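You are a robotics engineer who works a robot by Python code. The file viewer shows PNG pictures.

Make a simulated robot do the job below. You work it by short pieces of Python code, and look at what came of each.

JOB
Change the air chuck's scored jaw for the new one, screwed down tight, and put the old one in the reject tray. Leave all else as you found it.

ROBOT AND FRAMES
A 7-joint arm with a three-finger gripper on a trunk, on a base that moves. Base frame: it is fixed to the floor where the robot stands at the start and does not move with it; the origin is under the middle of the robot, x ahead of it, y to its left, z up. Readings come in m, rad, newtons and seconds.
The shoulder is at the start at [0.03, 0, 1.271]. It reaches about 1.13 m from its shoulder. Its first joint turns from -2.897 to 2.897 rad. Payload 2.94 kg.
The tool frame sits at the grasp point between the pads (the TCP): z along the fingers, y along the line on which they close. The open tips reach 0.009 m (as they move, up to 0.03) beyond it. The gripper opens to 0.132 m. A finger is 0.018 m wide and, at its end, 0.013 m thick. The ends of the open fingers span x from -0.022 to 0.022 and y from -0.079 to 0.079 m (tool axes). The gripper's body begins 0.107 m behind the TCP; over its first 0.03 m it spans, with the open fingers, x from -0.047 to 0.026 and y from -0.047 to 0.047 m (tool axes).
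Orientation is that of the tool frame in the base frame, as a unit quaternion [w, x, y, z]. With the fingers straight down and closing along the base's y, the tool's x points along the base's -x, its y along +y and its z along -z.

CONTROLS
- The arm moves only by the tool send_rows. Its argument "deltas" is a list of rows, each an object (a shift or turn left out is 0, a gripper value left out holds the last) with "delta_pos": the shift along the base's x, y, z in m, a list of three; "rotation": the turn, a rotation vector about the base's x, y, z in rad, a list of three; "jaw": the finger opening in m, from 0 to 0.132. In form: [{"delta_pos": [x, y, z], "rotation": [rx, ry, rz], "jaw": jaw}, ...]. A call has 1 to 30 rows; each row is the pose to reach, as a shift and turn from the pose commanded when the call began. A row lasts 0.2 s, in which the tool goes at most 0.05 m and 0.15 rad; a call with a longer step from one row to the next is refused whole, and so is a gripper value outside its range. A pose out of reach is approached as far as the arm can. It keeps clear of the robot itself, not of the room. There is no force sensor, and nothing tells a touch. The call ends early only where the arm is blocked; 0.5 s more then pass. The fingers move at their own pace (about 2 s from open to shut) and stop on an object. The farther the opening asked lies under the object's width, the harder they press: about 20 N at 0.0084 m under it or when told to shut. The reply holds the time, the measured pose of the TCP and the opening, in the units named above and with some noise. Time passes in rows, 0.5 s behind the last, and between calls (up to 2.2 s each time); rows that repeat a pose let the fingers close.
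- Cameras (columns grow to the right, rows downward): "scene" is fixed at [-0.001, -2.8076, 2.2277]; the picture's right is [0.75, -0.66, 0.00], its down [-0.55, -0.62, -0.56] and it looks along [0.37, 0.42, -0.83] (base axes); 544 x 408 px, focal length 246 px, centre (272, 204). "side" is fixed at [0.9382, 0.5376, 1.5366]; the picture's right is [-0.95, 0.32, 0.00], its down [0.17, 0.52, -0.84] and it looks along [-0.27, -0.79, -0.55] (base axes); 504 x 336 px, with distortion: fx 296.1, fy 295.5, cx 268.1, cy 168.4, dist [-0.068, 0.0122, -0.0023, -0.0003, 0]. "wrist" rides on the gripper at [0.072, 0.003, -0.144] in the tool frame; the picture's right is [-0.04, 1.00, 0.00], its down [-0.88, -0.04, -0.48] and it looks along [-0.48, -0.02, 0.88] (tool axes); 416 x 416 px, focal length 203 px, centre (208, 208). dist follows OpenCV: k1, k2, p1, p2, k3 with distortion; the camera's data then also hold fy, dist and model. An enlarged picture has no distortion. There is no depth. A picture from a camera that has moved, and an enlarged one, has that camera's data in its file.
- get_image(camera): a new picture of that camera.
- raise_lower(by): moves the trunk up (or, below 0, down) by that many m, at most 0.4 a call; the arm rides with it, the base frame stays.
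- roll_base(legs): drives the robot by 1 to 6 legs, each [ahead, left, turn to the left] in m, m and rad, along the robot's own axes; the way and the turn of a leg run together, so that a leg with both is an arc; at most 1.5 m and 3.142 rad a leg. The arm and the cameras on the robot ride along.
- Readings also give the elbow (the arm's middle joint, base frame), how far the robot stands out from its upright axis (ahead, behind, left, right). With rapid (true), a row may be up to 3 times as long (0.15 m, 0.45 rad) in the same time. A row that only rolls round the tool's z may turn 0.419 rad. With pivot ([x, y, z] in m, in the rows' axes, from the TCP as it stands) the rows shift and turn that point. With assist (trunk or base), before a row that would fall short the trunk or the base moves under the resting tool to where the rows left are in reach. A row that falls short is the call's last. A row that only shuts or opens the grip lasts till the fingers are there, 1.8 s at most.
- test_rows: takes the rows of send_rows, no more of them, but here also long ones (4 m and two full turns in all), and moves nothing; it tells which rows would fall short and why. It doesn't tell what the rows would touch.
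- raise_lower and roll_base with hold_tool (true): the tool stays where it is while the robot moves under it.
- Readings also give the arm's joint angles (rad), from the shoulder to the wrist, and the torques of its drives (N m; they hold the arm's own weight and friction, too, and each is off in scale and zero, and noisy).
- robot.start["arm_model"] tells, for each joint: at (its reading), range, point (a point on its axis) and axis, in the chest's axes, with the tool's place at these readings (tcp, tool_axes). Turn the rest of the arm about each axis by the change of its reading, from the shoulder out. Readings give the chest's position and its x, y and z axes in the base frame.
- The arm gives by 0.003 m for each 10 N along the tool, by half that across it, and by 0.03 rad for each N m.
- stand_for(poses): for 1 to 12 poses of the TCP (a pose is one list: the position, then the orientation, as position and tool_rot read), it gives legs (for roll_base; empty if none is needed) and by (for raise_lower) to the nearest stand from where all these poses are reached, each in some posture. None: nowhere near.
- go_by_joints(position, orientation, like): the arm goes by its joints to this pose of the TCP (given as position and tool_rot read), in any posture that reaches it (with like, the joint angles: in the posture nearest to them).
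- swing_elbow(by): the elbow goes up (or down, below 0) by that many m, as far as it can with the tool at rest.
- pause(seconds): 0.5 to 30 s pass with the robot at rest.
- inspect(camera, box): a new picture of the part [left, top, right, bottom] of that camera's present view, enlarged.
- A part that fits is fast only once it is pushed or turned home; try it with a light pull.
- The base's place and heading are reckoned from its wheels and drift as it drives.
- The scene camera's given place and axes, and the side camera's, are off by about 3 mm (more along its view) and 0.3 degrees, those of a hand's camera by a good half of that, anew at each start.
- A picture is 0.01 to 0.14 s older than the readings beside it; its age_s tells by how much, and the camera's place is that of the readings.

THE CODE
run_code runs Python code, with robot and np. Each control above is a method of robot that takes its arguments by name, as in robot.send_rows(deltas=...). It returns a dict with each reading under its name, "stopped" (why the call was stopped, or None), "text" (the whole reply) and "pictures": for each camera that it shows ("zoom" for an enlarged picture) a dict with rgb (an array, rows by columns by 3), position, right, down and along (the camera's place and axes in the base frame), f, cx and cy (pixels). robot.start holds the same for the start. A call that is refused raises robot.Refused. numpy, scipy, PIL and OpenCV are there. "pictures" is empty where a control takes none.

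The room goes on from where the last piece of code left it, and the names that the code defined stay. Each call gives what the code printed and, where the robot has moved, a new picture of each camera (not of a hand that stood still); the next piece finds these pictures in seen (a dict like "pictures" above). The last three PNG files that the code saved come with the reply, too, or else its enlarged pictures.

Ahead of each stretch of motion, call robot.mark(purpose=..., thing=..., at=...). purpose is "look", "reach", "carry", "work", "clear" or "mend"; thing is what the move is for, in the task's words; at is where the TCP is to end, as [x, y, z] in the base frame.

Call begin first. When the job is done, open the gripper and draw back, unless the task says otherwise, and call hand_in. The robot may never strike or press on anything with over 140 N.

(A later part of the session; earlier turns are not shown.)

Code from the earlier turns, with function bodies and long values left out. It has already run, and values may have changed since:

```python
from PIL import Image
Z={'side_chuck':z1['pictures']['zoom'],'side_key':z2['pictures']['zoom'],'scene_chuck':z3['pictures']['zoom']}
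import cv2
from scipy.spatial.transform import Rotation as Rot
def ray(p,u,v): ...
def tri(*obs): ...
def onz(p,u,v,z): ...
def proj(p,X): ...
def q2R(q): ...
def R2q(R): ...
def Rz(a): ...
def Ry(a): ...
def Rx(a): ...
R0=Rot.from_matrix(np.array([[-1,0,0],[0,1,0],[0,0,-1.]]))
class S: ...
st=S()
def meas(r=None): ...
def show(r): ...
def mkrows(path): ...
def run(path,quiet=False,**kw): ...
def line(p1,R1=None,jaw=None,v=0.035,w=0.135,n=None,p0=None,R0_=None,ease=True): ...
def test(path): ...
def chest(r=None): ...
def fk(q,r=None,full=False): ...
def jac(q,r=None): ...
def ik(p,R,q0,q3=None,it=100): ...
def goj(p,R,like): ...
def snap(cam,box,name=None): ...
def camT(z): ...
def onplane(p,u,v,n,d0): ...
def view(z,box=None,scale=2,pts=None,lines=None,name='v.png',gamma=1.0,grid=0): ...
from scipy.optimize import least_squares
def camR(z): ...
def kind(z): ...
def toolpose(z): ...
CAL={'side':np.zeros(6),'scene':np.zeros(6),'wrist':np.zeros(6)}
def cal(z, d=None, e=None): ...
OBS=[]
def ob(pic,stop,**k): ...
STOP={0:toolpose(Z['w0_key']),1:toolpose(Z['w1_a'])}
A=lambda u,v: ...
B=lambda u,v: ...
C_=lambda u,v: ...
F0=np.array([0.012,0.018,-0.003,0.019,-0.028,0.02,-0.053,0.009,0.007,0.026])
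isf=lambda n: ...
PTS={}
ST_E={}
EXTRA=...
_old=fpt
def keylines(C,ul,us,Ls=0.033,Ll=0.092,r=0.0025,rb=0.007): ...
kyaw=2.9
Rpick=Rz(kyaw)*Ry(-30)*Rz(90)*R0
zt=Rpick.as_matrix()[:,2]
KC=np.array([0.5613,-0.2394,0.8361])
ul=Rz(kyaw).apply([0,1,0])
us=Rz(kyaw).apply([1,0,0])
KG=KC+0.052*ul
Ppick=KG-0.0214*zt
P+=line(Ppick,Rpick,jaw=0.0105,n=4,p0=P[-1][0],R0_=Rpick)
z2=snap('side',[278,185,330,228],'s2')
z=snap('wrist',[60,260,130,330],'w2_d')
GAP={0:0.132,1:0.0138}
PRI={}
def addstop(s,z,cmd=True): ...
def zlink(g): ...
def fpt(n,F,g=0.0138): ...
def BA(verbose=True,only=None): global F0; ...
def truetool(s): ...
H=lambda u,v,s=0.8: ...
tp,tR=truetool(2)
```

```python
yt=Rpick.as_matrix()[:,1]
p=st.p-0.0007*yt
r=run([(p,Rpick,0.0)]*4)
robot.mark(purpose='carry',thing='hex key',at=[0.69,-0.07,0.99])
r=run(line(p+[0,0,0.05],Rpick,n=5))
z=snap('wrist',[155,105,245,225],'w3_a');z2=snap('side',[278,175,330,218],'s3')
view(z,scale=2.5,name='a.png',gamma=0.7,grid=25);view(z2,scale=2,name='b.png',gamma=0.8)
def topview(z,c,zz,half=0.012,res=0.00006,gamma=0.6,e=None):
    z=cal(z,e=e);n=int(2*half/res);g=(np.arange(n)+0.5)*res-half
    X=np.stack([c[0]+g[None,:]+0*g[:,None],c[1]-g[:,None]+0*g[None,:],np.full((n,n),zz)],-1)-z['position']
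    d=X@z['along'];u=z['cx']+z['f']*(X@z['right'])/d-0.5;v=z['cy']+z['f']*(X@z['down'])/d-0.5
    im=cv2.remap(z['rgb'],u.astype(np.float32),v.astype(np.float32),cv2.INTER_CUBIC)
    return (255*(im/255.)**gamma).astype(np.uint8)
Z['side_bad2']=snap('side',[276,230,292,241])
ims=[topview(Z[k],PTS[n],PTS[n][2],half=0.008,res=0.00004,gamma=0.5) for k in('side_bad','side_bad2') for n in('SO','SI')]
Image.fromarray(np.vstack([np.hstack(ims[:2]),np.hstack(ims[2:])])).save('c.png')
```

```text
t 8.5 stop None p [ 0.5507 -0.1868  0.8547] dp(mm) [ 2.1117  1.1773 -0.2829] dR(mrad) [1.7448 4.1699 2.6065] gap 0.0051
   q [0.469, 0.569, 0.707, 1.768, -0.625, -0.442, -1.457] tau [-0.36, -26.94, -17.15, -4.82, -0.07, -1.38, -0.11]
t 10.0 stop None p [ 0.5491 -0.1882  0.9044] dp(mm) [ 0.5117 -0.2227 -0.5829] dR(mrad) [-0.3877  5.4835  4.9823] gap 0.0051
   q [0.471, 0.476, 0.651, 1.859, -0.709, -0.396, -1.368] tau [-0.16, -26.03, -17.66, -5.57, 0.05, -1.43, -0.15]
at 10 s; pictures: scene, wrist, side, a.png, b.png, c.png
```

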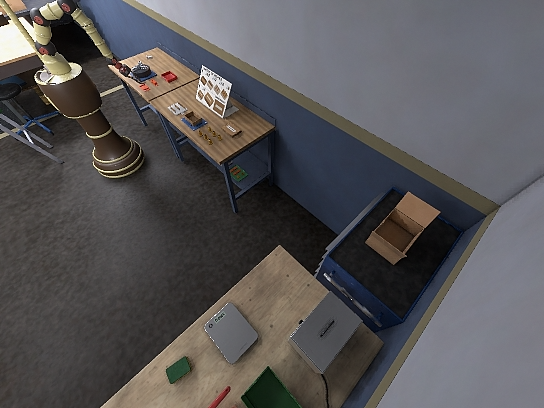

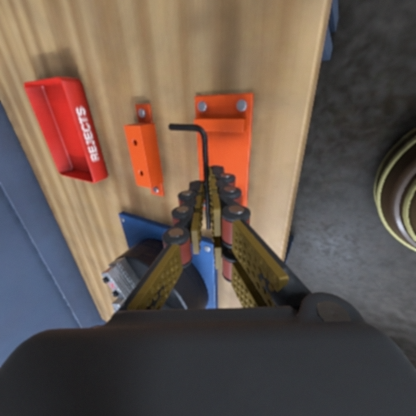

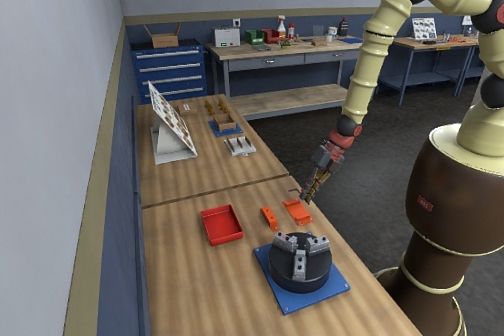

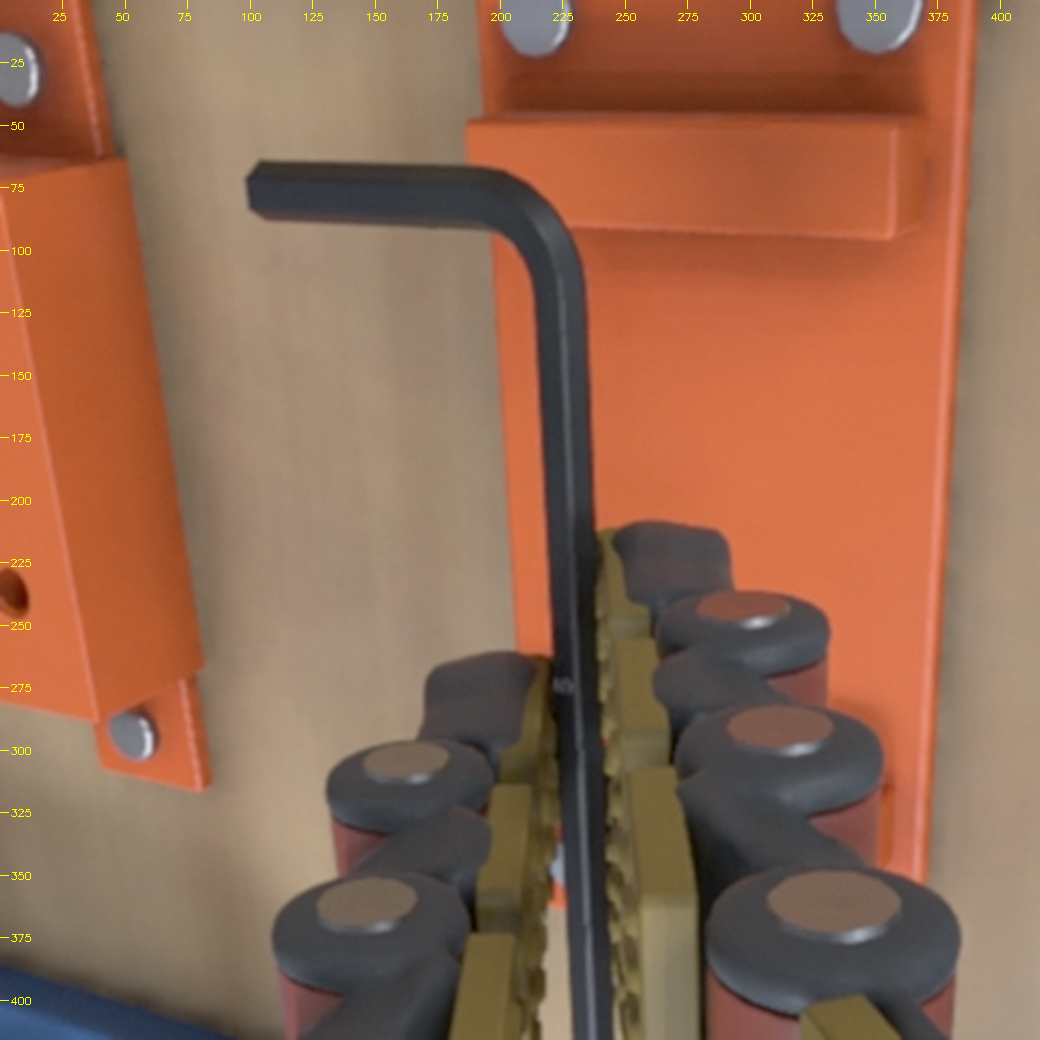

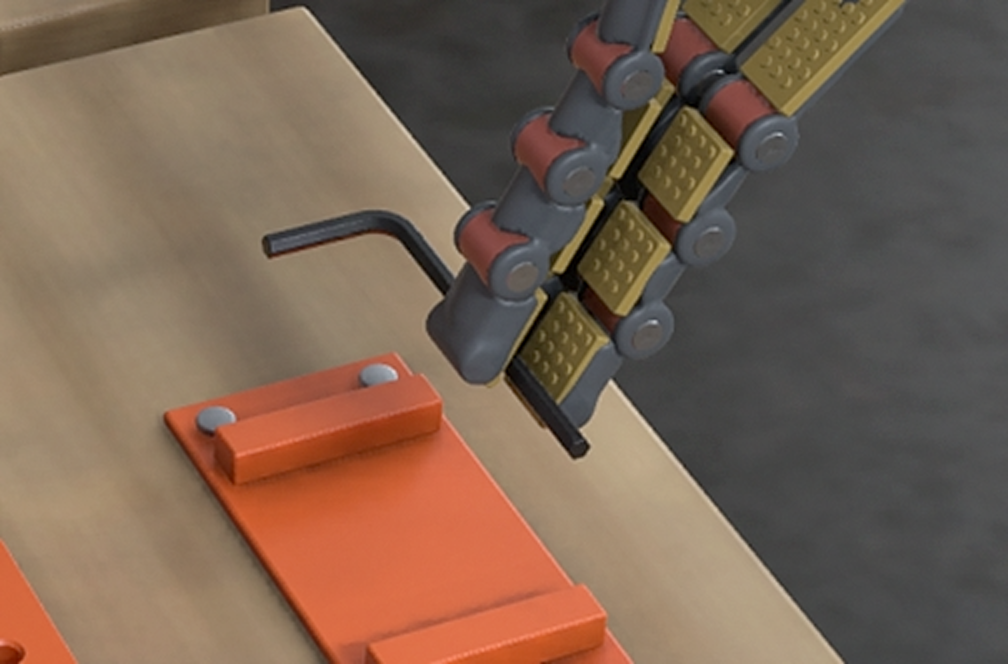

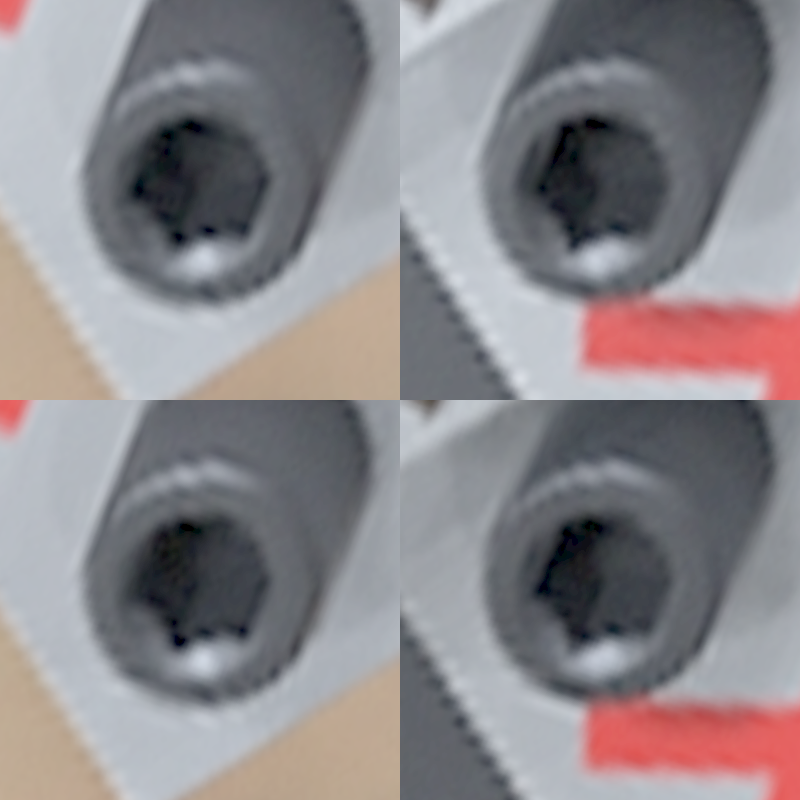

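```python
addstop(3,Z['w3_a'])
ob('w3_a',3,Tp1=A(406,762),Tp2=A(367,902),Fp1=A(743,607),Fp2=A(780,727),Fp3=A(834,901),br2=A(130,734),_short=A(265,189.5),_five=A(563,686))
ob('s3',3,Tm1=H(522,274),Tm2=H(578,183),Tm3=H(638,85),Fm1=H(648,336),Fm2=H(709,243),Fm3=H(772,149),rivB=H(215,419),rivA=H(379,375),_short=H(267,246),_long=H(579,448))
Z['w3_b']=snap('wrist',[125,88,255,218]);Z['w3_c']=snap('wrist',[95,255,165,325])
from scipy.ndimage import map_coordinates,gaussian_filter
def keyedges(z,C,Rk,Ls=0.033,Ll=0.0922,rng_s=(0.010,0.031),rng_l=(0.010,0.090),n=14):
    # Rk columns: long leg direction, short leg direction, normal. returns silhouette samples (key frame) and their 3D directions
    M=Rk.as_matrix();rc=0.0025/np.cos(np.pi/6);out=[]
    for ax,oth,rng in((0,1,rng_l),(1,0,rng_s)):
        if rng is None:continue
        for t in np.linspace(*rng,n):
            vs=[]
            for k in range(6):
                x=np.zeros(3);x[ax]=t;x[oth]=rc*np.cos(k*np.pi/3);x[2]=rc*np.sin(k*np.pi/3);vs.append(x)
            c=np.zeros(3);c[ax]=t;c2=c.copy();c2[ax]+=0.001
            d=proj(z,C+M@c2)-proj(z,C+M@c);d/=np.linalg.norm(d);nn=np.array([-d[1],d[0]])
            s=[proj(z,C+M@x)@nn for x in vs]
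            out+=[(vs[int(np.argmax(s))],nn),(vs[int(np.argmin(s))],-nn)]
    return out
def findedge(g,uv,nn,w=5,sign=1):
    ts=np.arange(-w,w+0.01,0.25);tt=np.array([-nn[1],nn[0]])
    pr=np.mean([map_coordinates(g,[uv[1]+ts*nn[1]+k*tt[1]-0.5,uv[0]+ts*nn[0]+k*tt[0]-0.5],order=1,mode='nearest') for k in(-2,-1,0,1,2)],0)
    d=np.gradient(pr,ts)*sign;i=int(np.argmax(d));return uv+nn*ts[i],d[i]
def fitkey(views,C,Rk,pts=(),it=3,prior=(0.003,0.08)):
    C0=np.array(C);Rk0=Rk;x=np.zeros(6)
    for k in range(it):
        E=[]
        for z,kw in views:
            g=gaussian_filter(z['rgb'].astype(float).max(2),0.8)
            for X,nn in keyedges(z,C,Rk,**kw):
                uv=proj(z,C+Rk.apply(X))
                if not(3<uv[0]<g.shape[1]-3 and 3<uv[1]<g.shape[0]-3):continue
                e,s=findedge(g,uv,nn,w=6 if k==0 else 3)
                if s>4:E.append((z,X,nn,e))
        def f(x):
            Cc=C0+x[:3];Rr=Rot.from_rotvec(x[3:])*Rk0;M=Rr.as_matrix()
            o=[(proj(z,Cc+M@X)-e)@nn/0.8 for z,X,nn,e in E]
            for z,X,uv,sg in pts:o+=list((proj(z,Cc+M@np.array(X))-uv)/sg)
            return np.r_[o,x[:3]/prior[0],x[3:]/prior[1]]
        sol=least_squares(f,x,loss='soft_l1',x_scale=[.001]*3+[.02]*3);x=sol.x;C=C0+x[:3];Rk=Rot.from_rotvec(x[3:])*Rk0
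    print('edges',len(E),'rms',np.sqrt(np.mean(sol.fun[:len(E)]**2))*0.8,'sd',np.sqrt(np.diag(np.linalg.inv(sol.jac.T@sol.jac)))*1000)
    return C,Rk
def kl(C,Rk):
    M=Rk.as_matrix();return keylines(C,M[:,0],M[:,1],Ll=0.0922,rb=0.0085)
def intool(z,s):
    c=cal(z,e=ST_E[s] if kind(z)=='wrist' else None);c['tcp']=truetool(s);return camT(c)
PTS['_short']=np.array([0.0528,-0.029,0.038]);PTS['_long']=np.array([-0.04,0,0.022]);PTS['_five']=np.array([0.0076,-0.0015,0.02])
BA(only=['_short','_long','_five','SO','SI'])
l_=np.array([-1,0,0.]);s_=np.array([0,-0.866,0.5]);Rk=Rot.from_matrix(np.array([l_,s_,np.cross(l_,s_)]).T)
w=intool(Z['w3_a'],3);s=intool(Z['s3'],3)
KCt,KRt=fitkey([(w,dict(rng_l=(0.01,0.03))),(s,dict(rng_l=(0.01,0.028)))],np.array([0.0522,0,0.022]),Rk,pts=[(w,[0,0.033,0],np.array([265,189.5])/2.5,0.8),(s,[0,0.033,0],np.array([267,246])/2,0.8),(s,[0.0922,0,0],np.array([579,448])/2,0.6)])
print(KCt,KRt.as_matrix(),np.degrees((KRt*Rk.inv()).as_rotvec()))
view(w,box=[80,40,280,416],scale=2.6,lines=kl(KCt,KRt),name='a.png',gamma=0.7);view(s,box=[110,80,340,250],scale=4,lines=kl(KCt,KRt),name='b.png',gamma=0.7)
```

```text
cost 59.017936279716395 n 133
side [-1.475  -1.2445  4.3541 -0.8935  6.0536  3.9109]
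scene [ 0.152   0.8594 -1.1852 -1.7961 -1.9875 -2.8273]
wrist [ 0.3531 -0.4517 -1.4176  0.4493  0.3719 -2.1641]
1 [ 0.4621 -0.3713  0.0927  0.0864 -0.9372  1.2762]
2 [-0.1517  0.6765  0.6225 -0.1462  1.2427 -0.2906]
3 [ 0.0502  0.7035  0.313   0.3026 -0.673   0.3236]
F [ 10.2606  19.4111  -1.8232  20.0439 -27.635   20.754  -53.6467   8.7049   7.2768  27.2793]
SI [0.6985 0.0012 0.9235] [0.8 0.8 0.9]
SO [ 0.7126 -0.0206  0.9235] [0.8 0.7 0.9]
_five [ 0.0076 -0.0014  0.02  ] [18.4  1.5 46.5]
_long [-0.0389 -0.0004  0.0206] [32.5 33.7 17.6]
_short [ 0.0532 -0.0282  0.037 ] [0.3 0.2 1.1]
big ('s1', 1, 264.57142857142856, 190.14285714285714, 'Fmtip', 0.8) [-2.3854 -1.5253]
big ('w3_a', 3, 333.6, 360.4, 'Fp3', 0.8) [ 1.7701 -0.4267]
edges 112 rms 0.5542052702383973 sd [0.0876 0.0967 0.1301 6.9075 4.6728 4.3421]
[0.0529 0.0003 0.0211] [[-1.      0.0049 -0.0086]
 [-0.0085 -0.8728  0.488 ]
 [-0.0051  0.488   0.8728]] [ 0.7917 -0.2892  0.4896]
at 10 s; pictures: a.png, b.png
```

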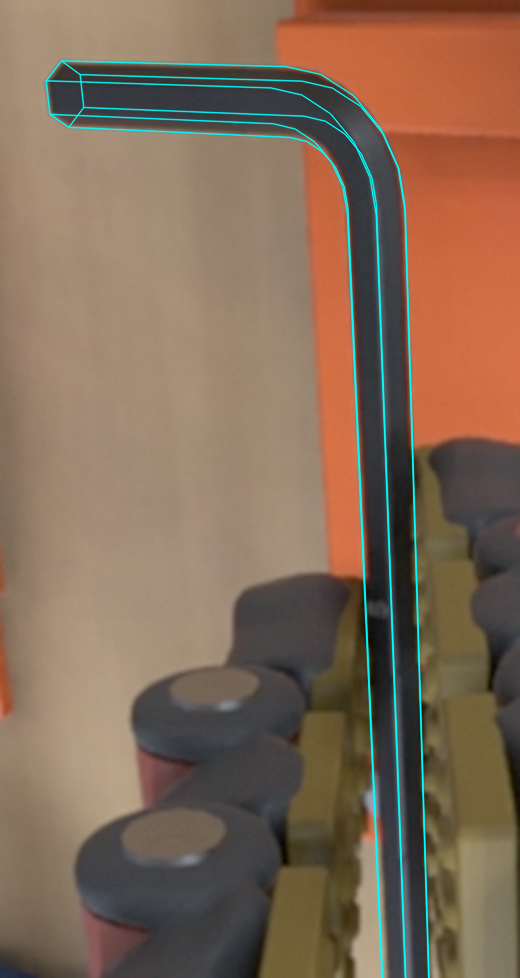

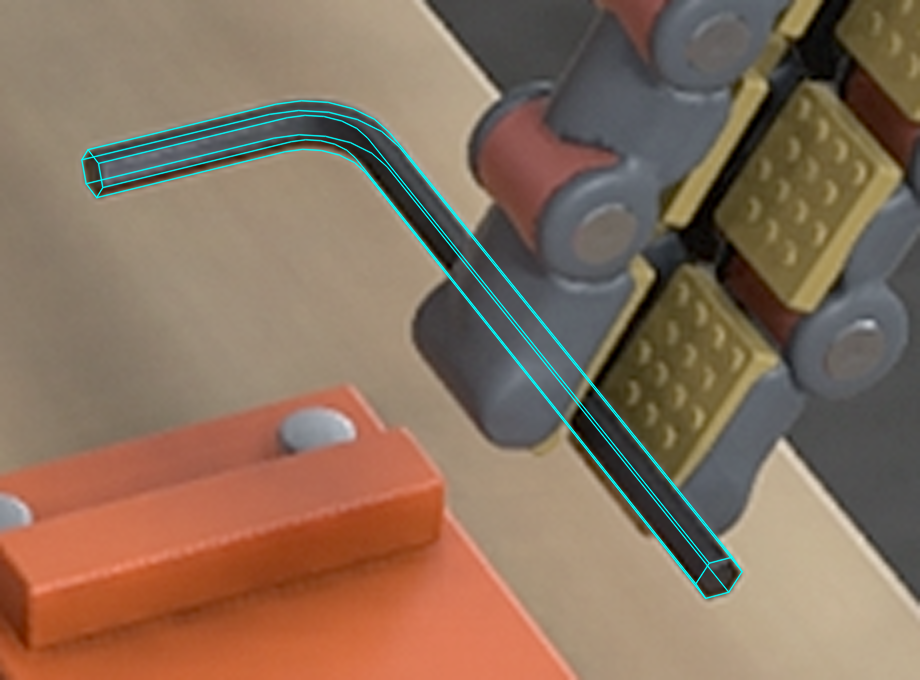

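```python
def keyR(phi):
    l=np.array([np.cos(np.radians(phi)),np.sin(np.radians(phi)),0]);s=np.array([0,0,-1.])
    return Rot.from_matrix(np.array([l,s,np.cross(l,s)]).T)
def keypose(T,phi):
    R=keyR(phi)*KRt.inv();tip=KCt+KRt.apply([0,0.033,0])
    return np.array(T)-R.apply(tip),R
def sm(t): t=np.clip(t,0,1);return t*t*(3-2*t)
def prof(n):
    w=np.ones(n);w[0]=w[-1]=0.35;w[1]=w[-2]=0.75;return np.cumsum(w)/w.sum()
def check(P):
    p,R=st.p,st.R;m=[0,0]
    for q,Q,_ in P:m=[max(m[0],np.linalg.norm(q-p)),max(m[1],(Q*R.inv()).magnitude())];p,R=q,Q
    print('rows',len(P),'max step',np.round(m,4))
SO=PTS['SO'].copy();SI=PTS['SI'].copy()
p1,R1=keypose(SO+[0,0,0.010],-111)
Rn=lambda t:Rz(2.9+(-21-2.9)*t)*Ry(-30-30*t)*Rz(90-180*t)*R0
dR=(R1*Rn(1).inv()).as_rotvec();p0=st.p.copy();P=[]
for t in prof(28):
    p=p0+(p1-p0)*sm(t*1.1);p[2]=p0[2]+(p1[2]+0.045-p0[2])*sm(t*1.8+0.0)-0.045*sm((t-0.7)/0.3)
    P.append((p,Rot.from_rotvec(dR*t)*Rn(t),None))
check(P);print(p1);r=test(P)
for p,R,_ in P[::3]:print(p,p+R.apply(KCt+KRt.apply([0,0.033,0])),p+R.apply(KCt+KRt.apply([0.092,0,0])))
```

```text
rows 28 max step [0.0156 0.1348]
[ 0.6767 -0.0636  0.9768]
every row is in reach
[ 0.5487 -0.1879  0.9052] [ 0.5925 -0.2402  0.8864] [ 0.5592 -0.1484  0.8885]
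[ 0.5545 -0.1822  0.9186] [ 0.5813 -0.242   0.8918] [ 0.578  -0.1459  0.9095]
[ 0.5695 -0.1677  0.9493] [ 0.578  -0.2267  0.9112] [ 0.6043 -0.1404  0.9488]
[ 0.5904 -0.1474  0.9849] [ 0.5843 -0.197   0.9347] [ 0.6317 -0.1335  0.9919]
[ 0.6142 -0.1243  1.0129] [ 0.6    -0.1575  0.952 ] [ 0.6566 -0.1259  1.0252]
[ 0.6378 -0.1014  1.0218] [ 0.6234 -0.1143  0.9537] [ 0.676  -0.1184  1.0359]
[ 0.6581 -0.0817  1.0218] [ 0.6512 -0.0738  0.9518] [ 0.6881 -0.1117  1.0339]
[ 0.672  -0.0681  1.009 ] [ 0.6788 -0.0421  0.9435] [ 0.6916 -0.1072  1.0153]
[ 0.6767 -0.0636  0.9847] [ 0.7004 -0.0251  0.9302] [ 0.6858 -0.1067  0.982 ]
[ 0.6767 -0.0636  0.9768] [ 0.7126 -0.0206  0.9335] [ 0.6796 -0.1064  0.9665]
at 10 s; pictures: scene, wrist, side
```

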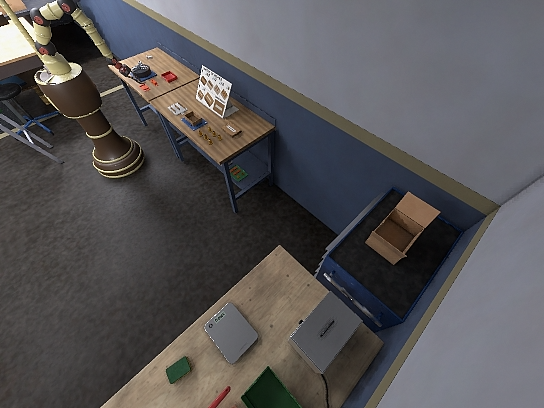

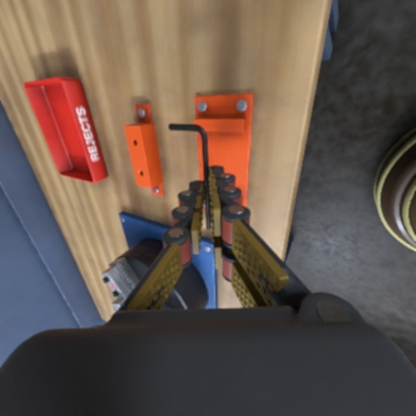

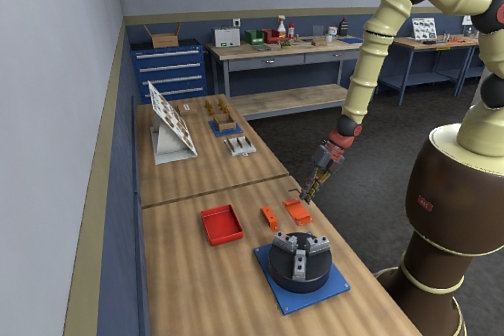

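```python
tipt=KCt+KRt.apply([0,0.033,0]);T0=st.p+st.R.apply(tipt);T1=SO+[0,0,0.010];P=[]
for t in prof(29):
    R=Rot.from_rotvec(dR*t)*Rn(t)
    T=T0+(T1-T0)*sm((t-0.05)/0.9);T[2]=T0[2]+(0.965-T0[2])*sm(t*2.0)-(0.965-T1[2])*sm((t-0.68)/0.32)
    P.append((T-R.apply(tipt),R,None))
check(P)
robot.mark(purpose='carry',thing='hex key',at=list(map(float,p1)))
r=run(P)
z=snap('wrist',[150,100,220,170],'w4_a');z2=snap('side',[265,212,310,252],'s4')
view(z,scale=2.5,name='a.png',gamma=0.7,grid=25);view(z2,scale=2,name='b.png',gamma=0.8)
```

```text
rows 29 max step [0.0177 0.1298]
t 17.1 stop None p [ 0.6774 -0.0628  0.9757] dp(mm) [ 0.7268  0.7912 -1.0845] dR(mrad) [-3.8935  2.3694  0.0068] gap 0.0051
   q [-0.045, 0.51, 0.738, 1.778, 0.435, -0.962, 1.51] tau [0.02, -27.45, -18.57, -5.68, -0.3, -2.49, -0.11]
at 17 s; pictures: scene, wrist, side, a.png, b.png
```

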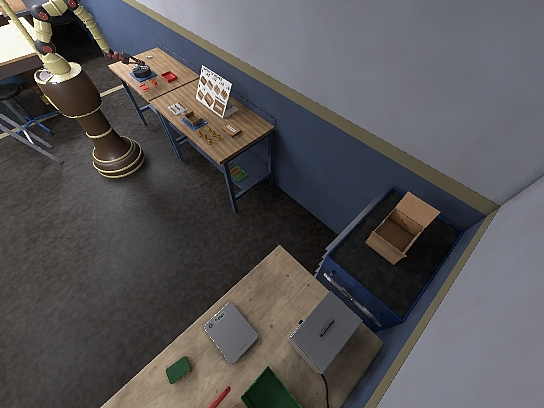

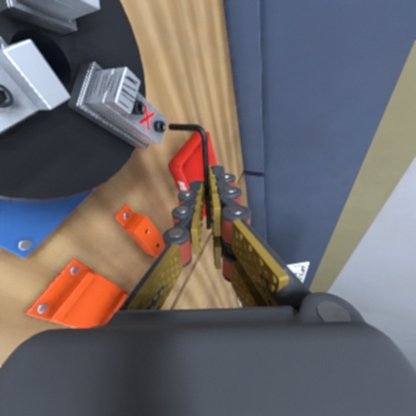

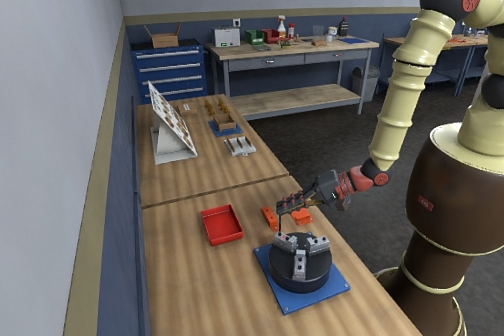

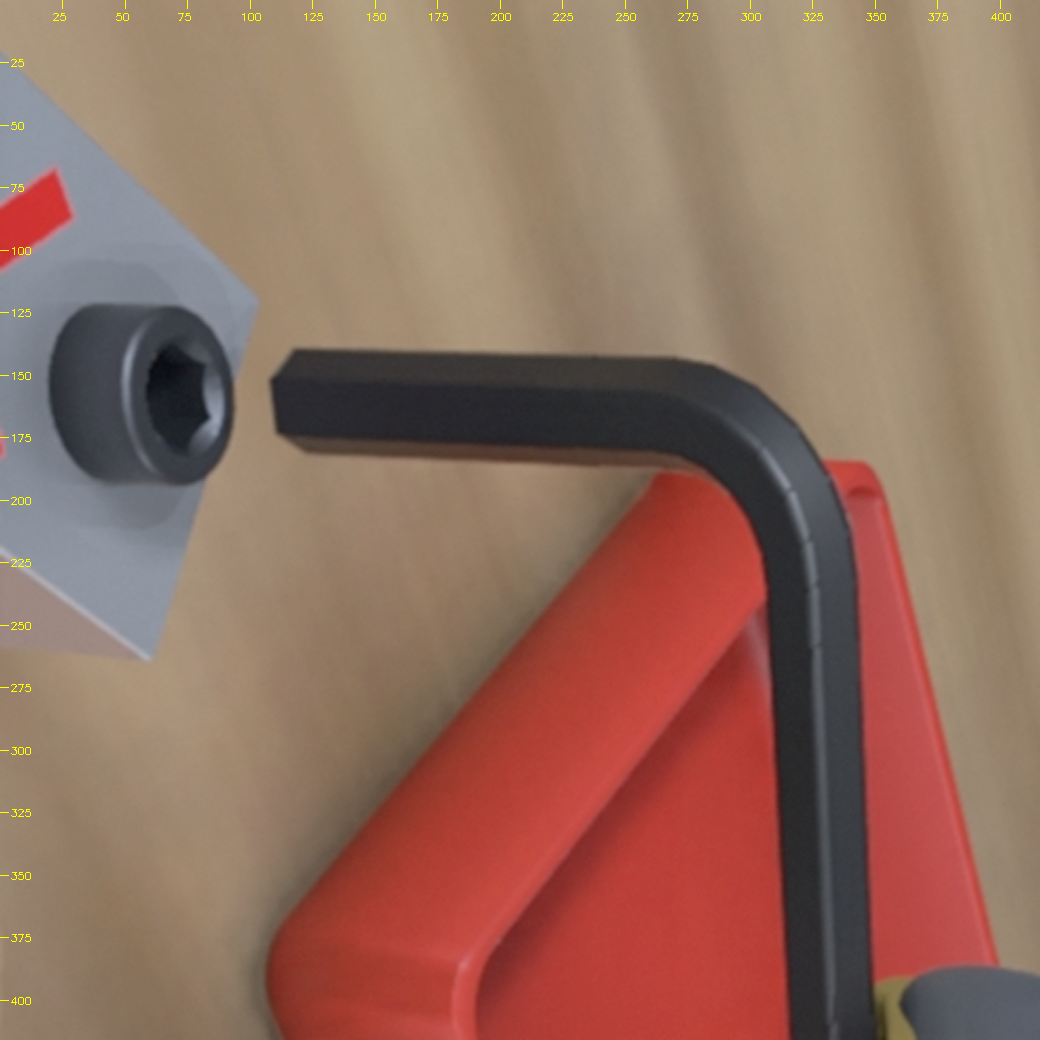

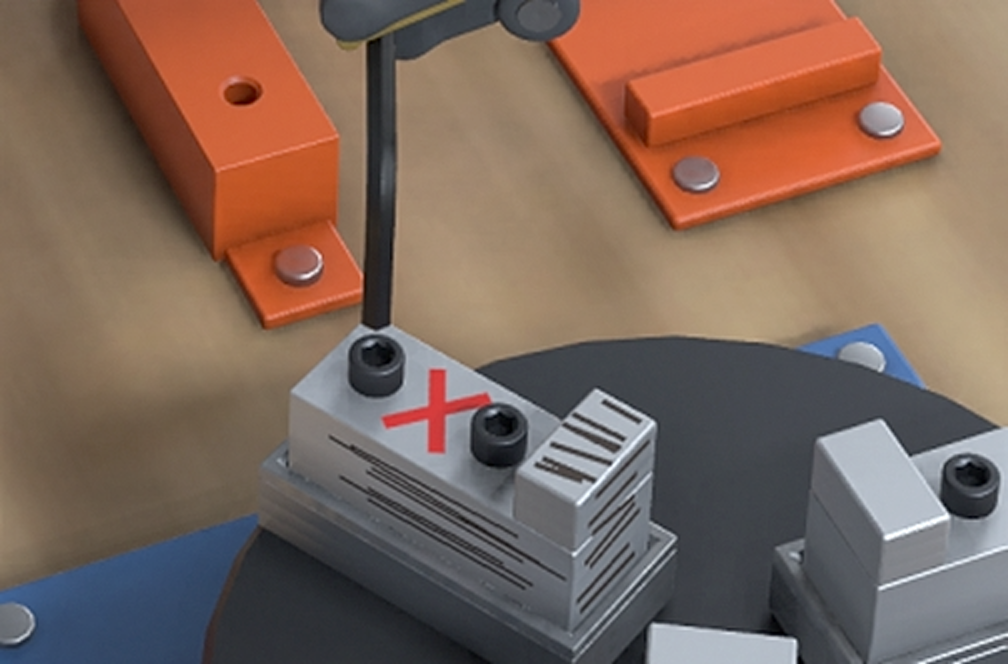

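```python
addstop(4,Z['w4_a'])
z=snap('wrist',[65,55,175,165],'w4_b');z=snap('wrist',[15,195,145,325],'w4_c');z=snap('wrist',[120,90,190,160],'w4_d');z=snap('side',[272,190,332,235],'s4b')
view(Z['w4_b'],scale=2.5,name='a.png',gamma=0.8,grid=25);view(Z['w4_c'],scale=2,name='b.png',gamma=0.8);view(Z['s4b'],scale=2,name='c.png',gamma=0.8)
```

```text
at 17 s; pictures: a.png, b.png, c.png
```

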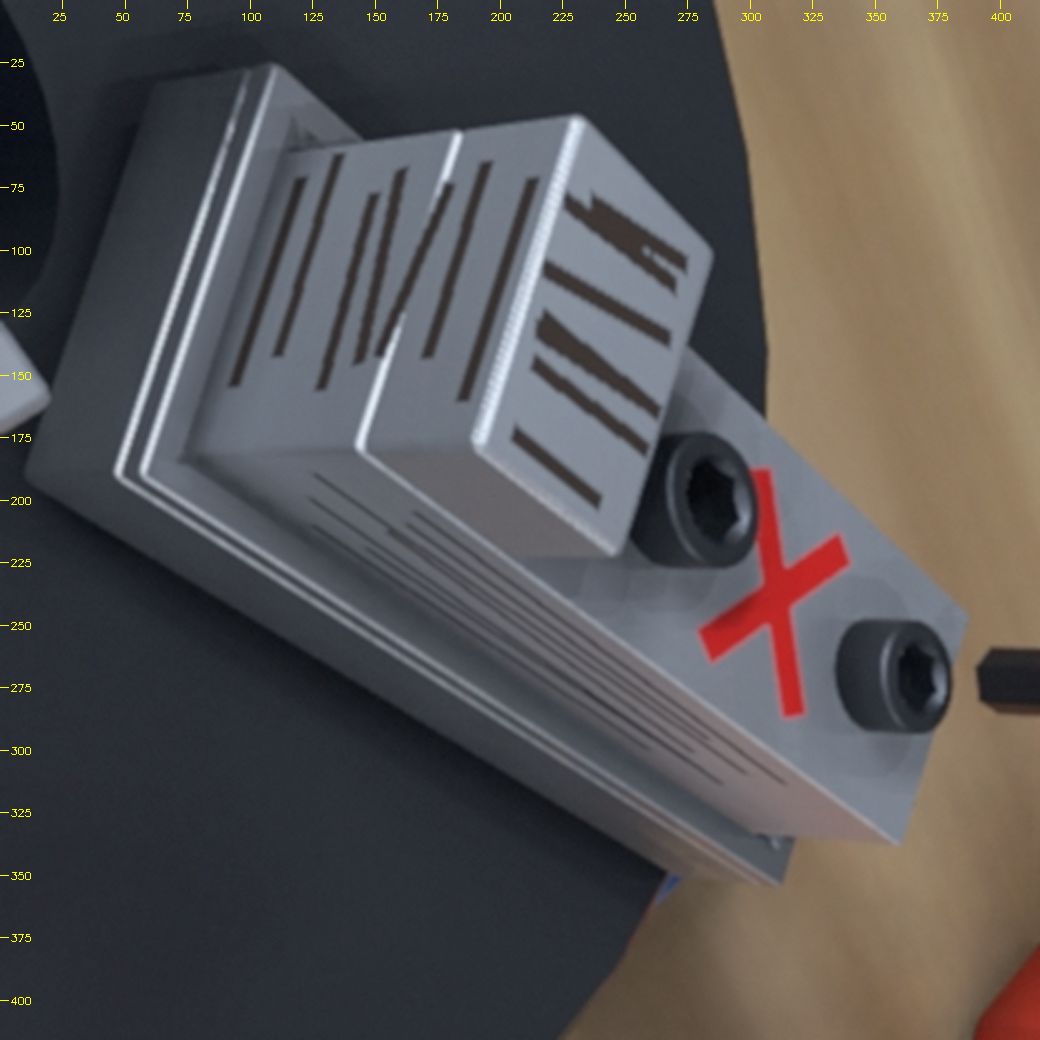

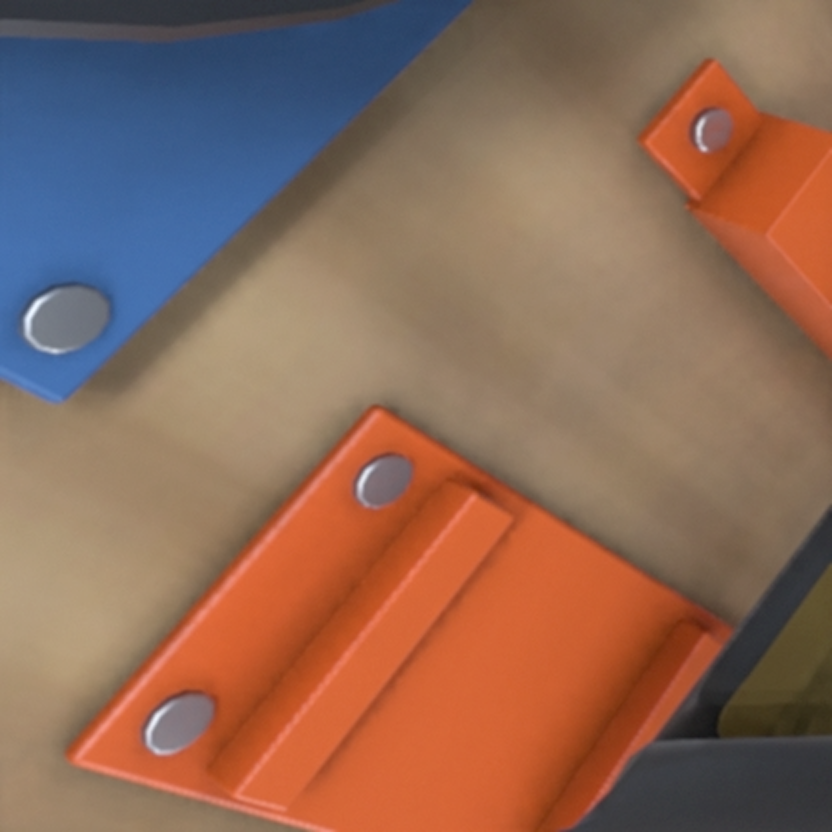

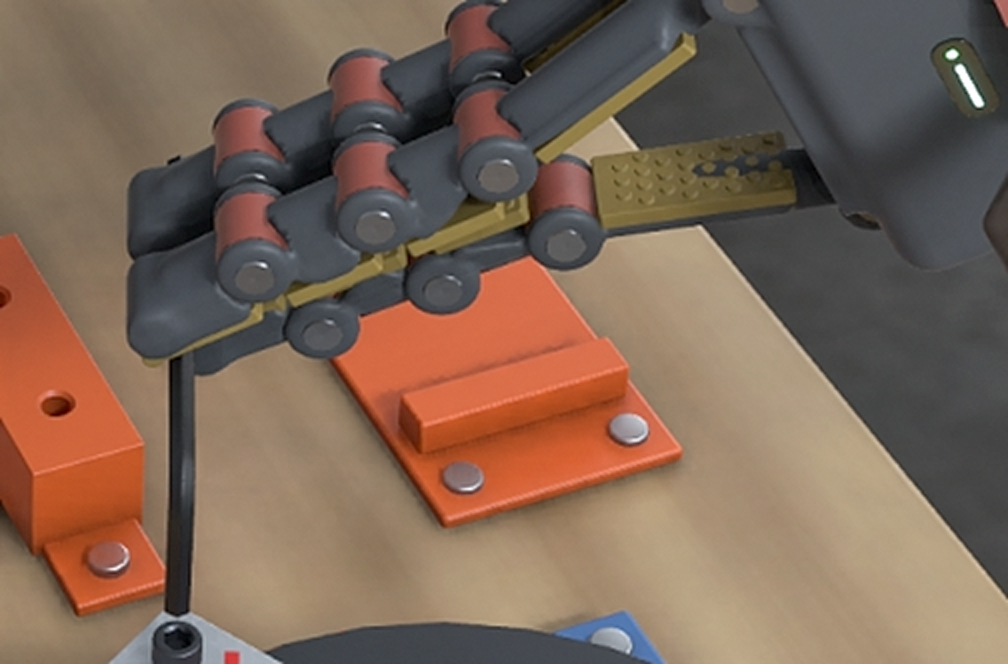

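```python
ob('w4_a',4,SO=A(182,395),jc=A(259,299),jc2=A(151,660),_short=A(300.5,400.5))
ob('w4_b',4,SO=A(917,676),SI=A(716,499),jc=A(969,615),jc2=A(899,846),t1=A(579,115),t2=A(714,252),t3=A(616,556),t4=A(478,444),b1=A(459,131),b4=A(359,447),r1=A(274,63),r4=A(145,474),r3=A(782,884))
ob('w4_c',4,rivD=H(385,481),rivC=H(180,722),br2=H(713,129),bc3=H(769,236),pr1=H(67,318))
ob('s4',4,SO=H(377,356),SI=H(499,426),jc=H(290,394,1),t1=H(577,506,1),t2=H(515,471,1),t3=H(598,390,1),t4=H(657,419,1),b1=H(574,553,1.2),b4=H(654,465,1.5),r1=H(568,654,1.5),r4=H(677,535,1.5),r2=H(262,462,1.5),_short=H(376,323,1.2),pr1=H(861,358,1.5),br2=H(299,265),rivD=H(696,174),rivC=H(881,119),h2=H(241,91),RI=H(970,473))
ob('s4b',4,Fp1=H(253,279),Fp2=H(373,230),Fp3=H(497,178),Tp1=H(321,336),Tp2=H(442,291),Tp3=H(565,244))
PTS['jc2']=np.array([0.708,-0.034,0.9175]);PTS['r3']=np.array([0.706,-0.04,0.895]);PTS['r2']=np.array([0.733,-0.022,0.895])
EXTRA.append(lambda P:[(P['jc'][2]-P['jc2'][2])/0.0002,(P['r1'][2]-P['r3'][2])/0.0002,(P['r1'][2]-P['r2'][2])/0.0002,(P['r1'][2]-P['r4'][2])/0.0003])
BA(only=['_short','SO','SI','jc','jc2','t1','t2','t3','t4','b1','b4','r1','r2','r3','r4','h1','h2','cornA'])
tp,tR=truetool(4);SO=PTS['SO'].copy();SI=PTS['SI'].copy()
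print('tool',tp,(tp-st.p)*1000,(tR*st.R.inv()).as_rotvec()*1000,'tip-SO',(tp+tR.apply(PTS['_short'])-SO)*1000)
ims=[topview(Z['w4_d'],PTS[n],PTS[n][2],half=0.007,res=0.000028,gamma=0.45,e=ST_E[4]) for n in('SO','SI')]
Image.fromarray(np.hstack(ims)).save('c.png')
```

```text
cost 82.39241559559815 n 180
side [-2.1191 -1.5618  4.1074 -0.9887  6.7191  3.4907]
scene [ 0.0208  0.7924 -1.2553 -1.9093 -2.1376 -2.5303]
wrist [ 0.3586 -0.3165 -1.4363  0.5907  0.2782 -1.8938]
2 [-0.2141  0.6881  0.7398 -0.0917  0.9401 -0.0336]
3 [-0.0283  0.7108  0.4263  0.351  -0.5993  0.3576]
4 [ 0.3384 -0.0763  0.0167  0.1777 -0.8802  0.219 ]
F [ 10.2062  19.3969  -1.9496  20.0187 -27.7883  20.7096 -53.8311   8.6618   7.2758  27.1429]
SI [0.6987 0.0018 0.9237] [0.6 0.4 0.6]
SO [ 0.7127 -0.02    0.9237] [0.6 0.4 0.6]
_short [ 0.0531 -0.0285  0.0369] [0.2 0.1 0.8]
b1 [0.6955 0.0281 0.918 ] [0.7 0.4 0.7]
b4 [0.6753 0.0155 0.9188] [0.7 0.4 0.8]
cornA [ 0.5466 -0.2637  0.823 ] [0.5 0.3 0.8]
h1 [ 0.6861 -0.2089  0.846 ] [0.6 0.4 0.7]
h2 [ 0.684  -0.169   0.8461] [0.6 0.4 0.7]
jc [ 0.7277 -0.0218  0.918 ] [0.7 0.4 0.6]
jc2 [ 0.7078 -0.0345  0.918 ] [0.7 0.4 0.6]
r1 [0.6974 0.0332 0.9002] [0.7 0.4 0.7]
r2 [ 0.7321 -0.0238  0.9002] [0.9 0.9 0.7]
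r3 [ 0.7073 -0.04    0.9002] [0.8 0.5 0.7]
r4 [0.671  0.0158 0.9004] [0.7 0.4 0.7]
t1 [0.6957 0.028  0.9295] [0.7 0.4 0.6]
t2 [0.7025 0.0175 0.9296] [0.7 0.4 0.6]
t3 [0.6823 0.0049 0.9298] [0.7 0.4 0.7]
t4 [0.6756 0.0153 0.9302] [0.7 0.4 0.6]
big ('s1', 1, 264.57142857142856, 190.14285714285714, 'Fmtip', 0.8) [-2.4287 -1.5226]
tool [ 0.6772 -0.0631  0.9755] [ 0.5604  0.4494 -1.2767] [-2.3033  1.4352 -0.2057] tip-SO [ 0.1974 -0.1186  8.5493]
at 17 s; pictures: c.png
```

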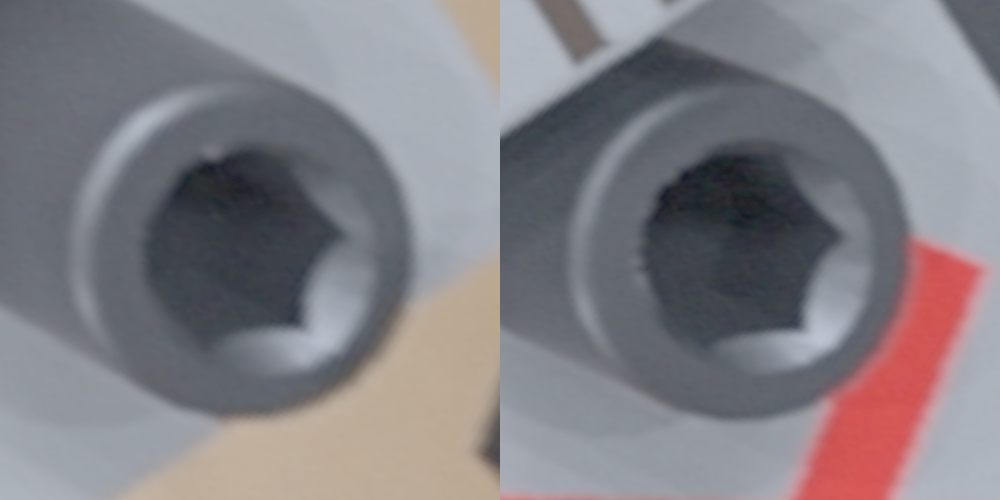

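```python
tipt=KCt+KRt.apply([0,0.033,0])
def tipmove(d,dphi=0,n=4,jaw=None):
    T0=st.p+st.R.apply(tipt);P=[]
    for t in (prof(n) if n>=5 else np.arange(1,n+1)/n):
        R=Rz(dphi*t)*st.R;P.append((T0+np.array(d)*t-R.apply(tipt),R,jaw))
    return P
robot.mark(purpose='work',thing="hex key in the scored jaw's outer screw",at=list(map(float,st.p+[0,0,-0.013])))
P=tipmove([0,0,-0.0095],-3,n=6)
r=run(P)
def look(n,wb=[140,90,210,160],sb=[268,212,298,246]):
    z=snap('wrist',wb,'w%s'%n);z2=snap('side',sb,'s%s'%n)
    a=view(z,scale=2,name=None,gamma=0.65,grid=50);b=view(z2,box=[100,0,400,332],scale=2.5,name=None,gamma=0.7)
    h=max(a.shape[0],b.shape[0]);pad=lambda im:np.pad(im,((0,h-im.shape[0]),(0,0),(0,0)))
    Image.fromarray(np.hstack([pad(a),pad(b)])).save('a.png');return z,z2
z,z2=look(5)
```

```text
t 18.6 stop None p [ 0.6737 -0.0612  0.9681] dp(mm) [-0.7703  0.4538  0.8155] dR(mrad) [-2.7441  0.7415  1.2879] gap 0.0051
   q [-0.073, 0.532, 0.738, 1.761, 0.517, -0.97, 1.506] tau [-0.86, -26.75, -18.5, -6.02, -0.16, -2.25, -0.11]
at 19 s; pictures: scene, wrist, side, a.png
```

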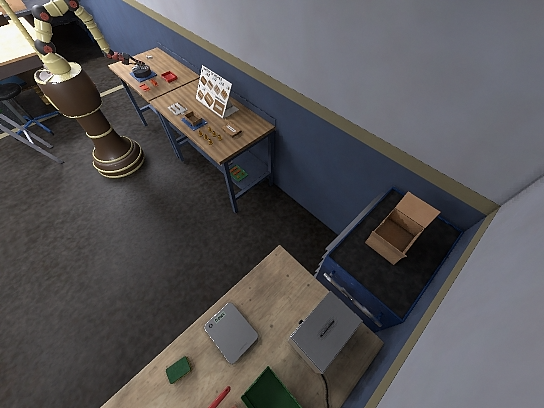

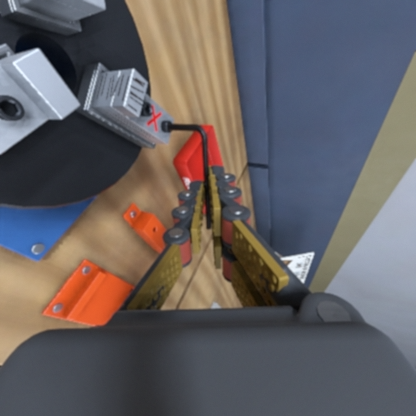

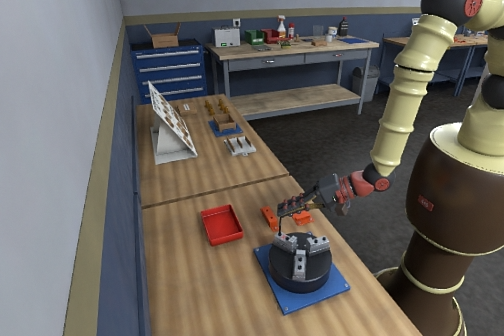

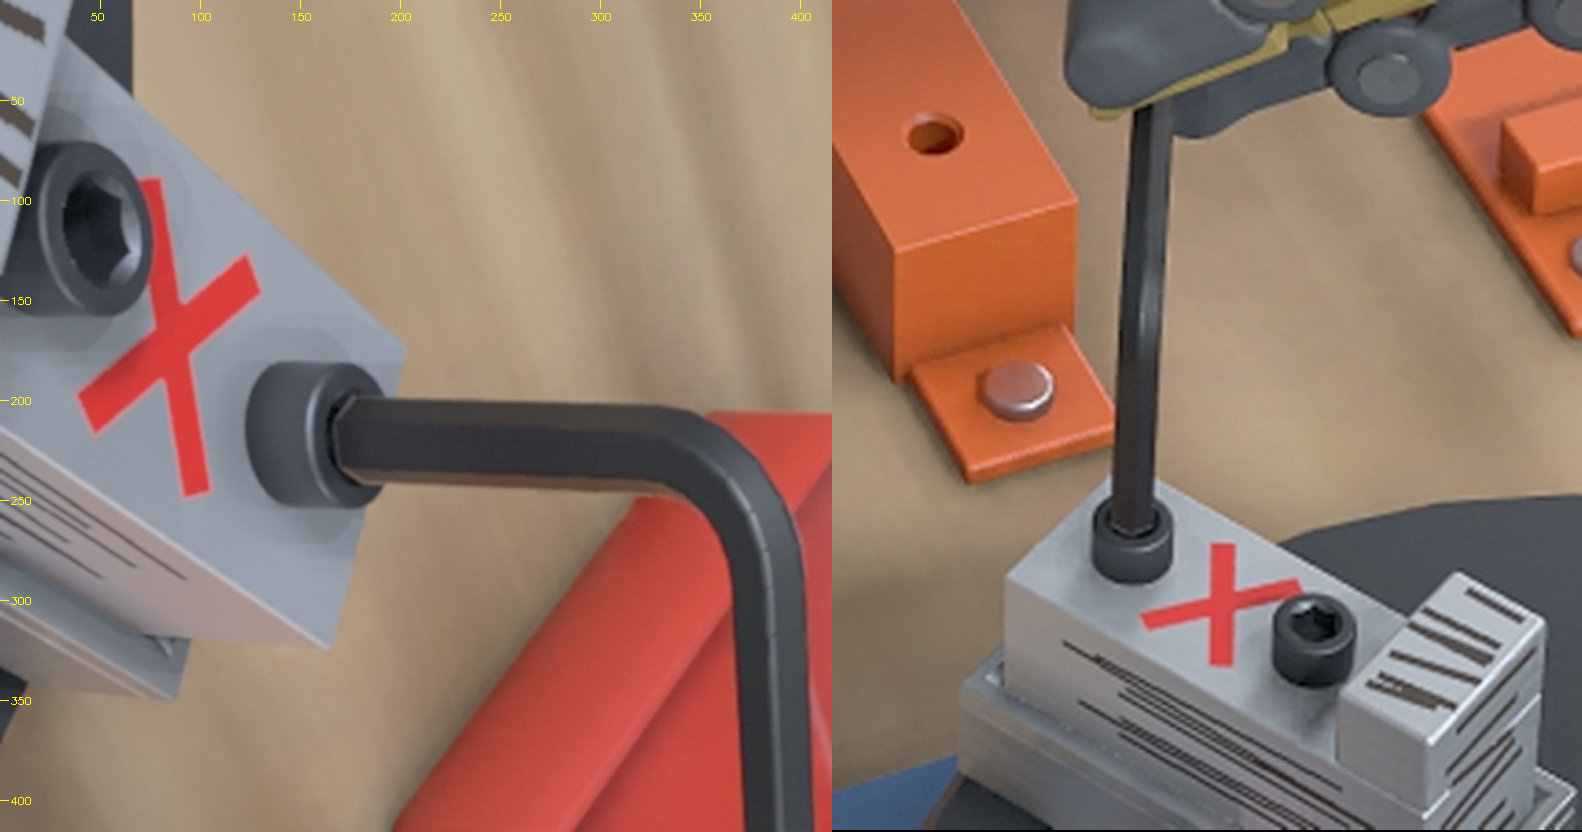

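```python
r=run(tipmove([0,0,-0.0045],0,n=4))
z,z2=look(6)
```

```text
t 19.8 stop None p [ 0.6745 -0.0611  0.9641] dp(mm) [0.0297 0.5538 1.3155] dR(mrad) [ 1.1441 -2.0423  2.0955] gap 0.0051
   q [-0.073, 0.541, 0.744, 1.754, 0.511, -0.976, 1.513] tau [-0.48, -26.12, -17.92, -5.71, 0.01, -2.07, -0.19]
at 20 s; pictures: scene, wrist, side, a.png
```

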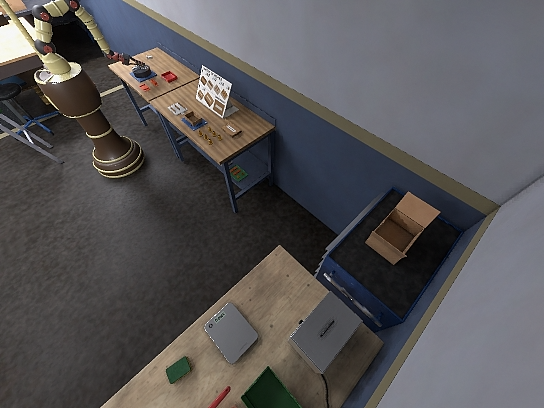

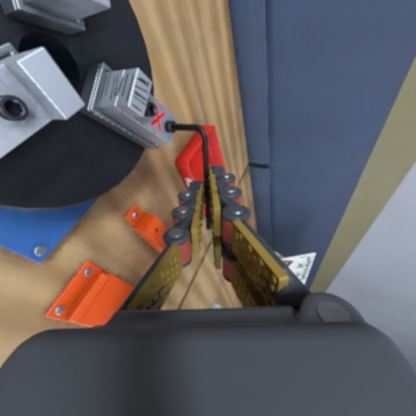

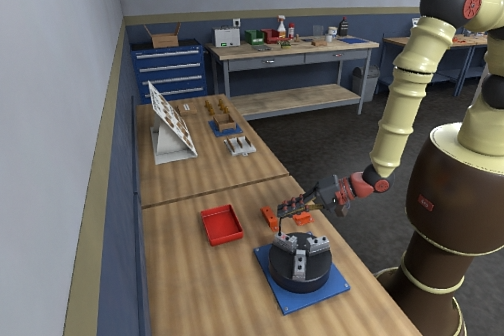

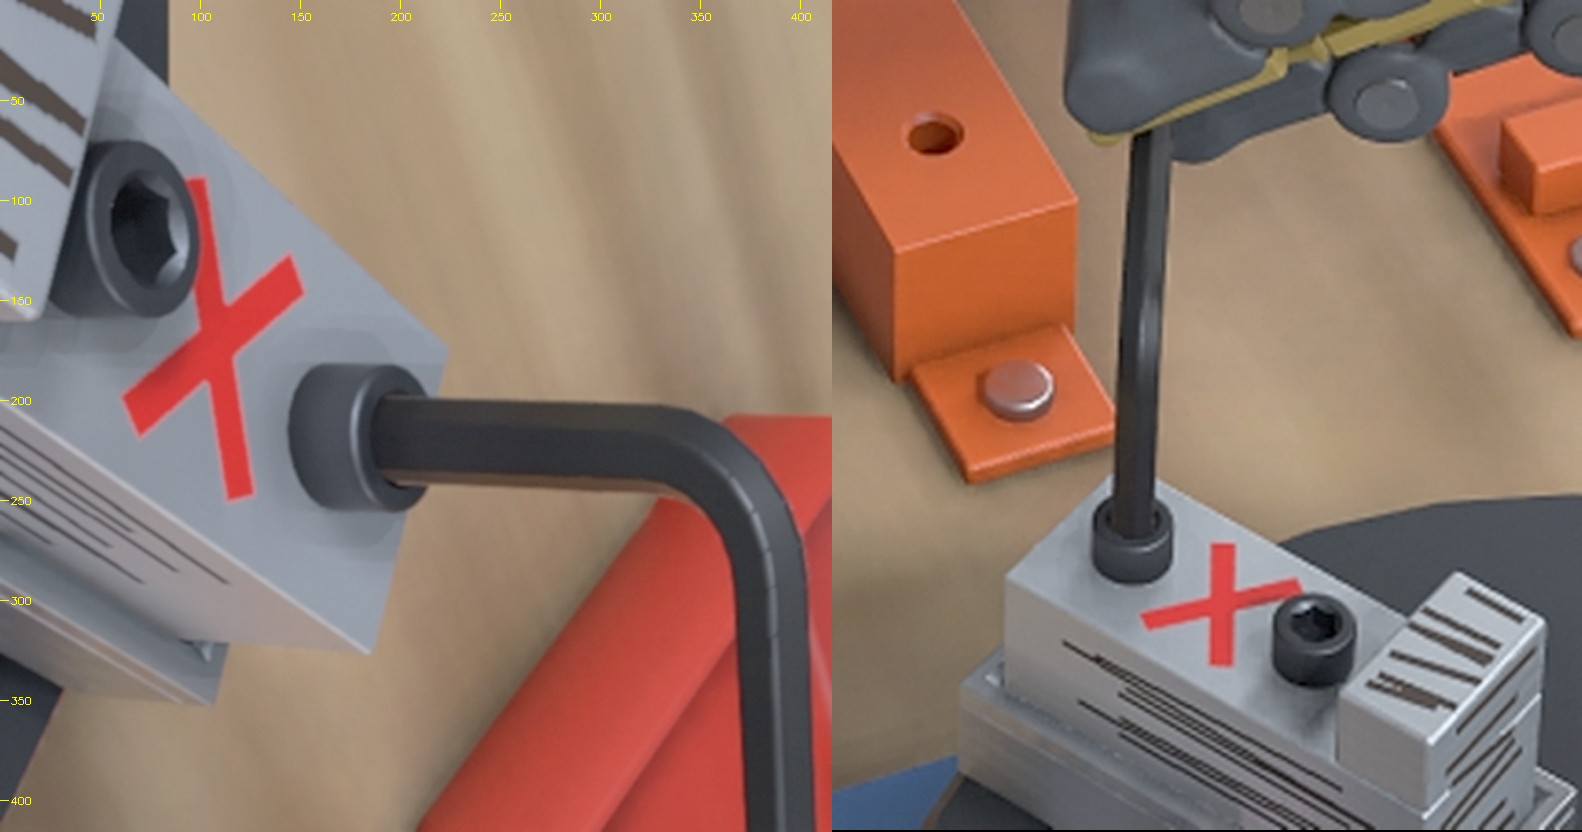

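```python
robot.mark(purpose='clear',thing='hex key (to grip it from above)',at=list(map(float,st.p)))
r=run([(st.p,st.R,0.013)]*3)
z,z2=look(7,wb=[140,100,260,220],sb=[262,200,312,246])
```

```text
t 21.0 stop None p [ 0.6746 -0.0612  0.9643] dp(mm) [0.1297 0.4538 1.5155] dR(mrad) [-0.3552  0.2481  2.6879] gap 0.0129
   q [-0.073, 0.541, 0.742, 1.754, 0.513, -0.974, 1.51] tau [-0.18, -27.37, -18.2, -5.5, -0.24, -2.45, -0.06]
at 21 s; pictures: scene, wrist, side, a.png
```

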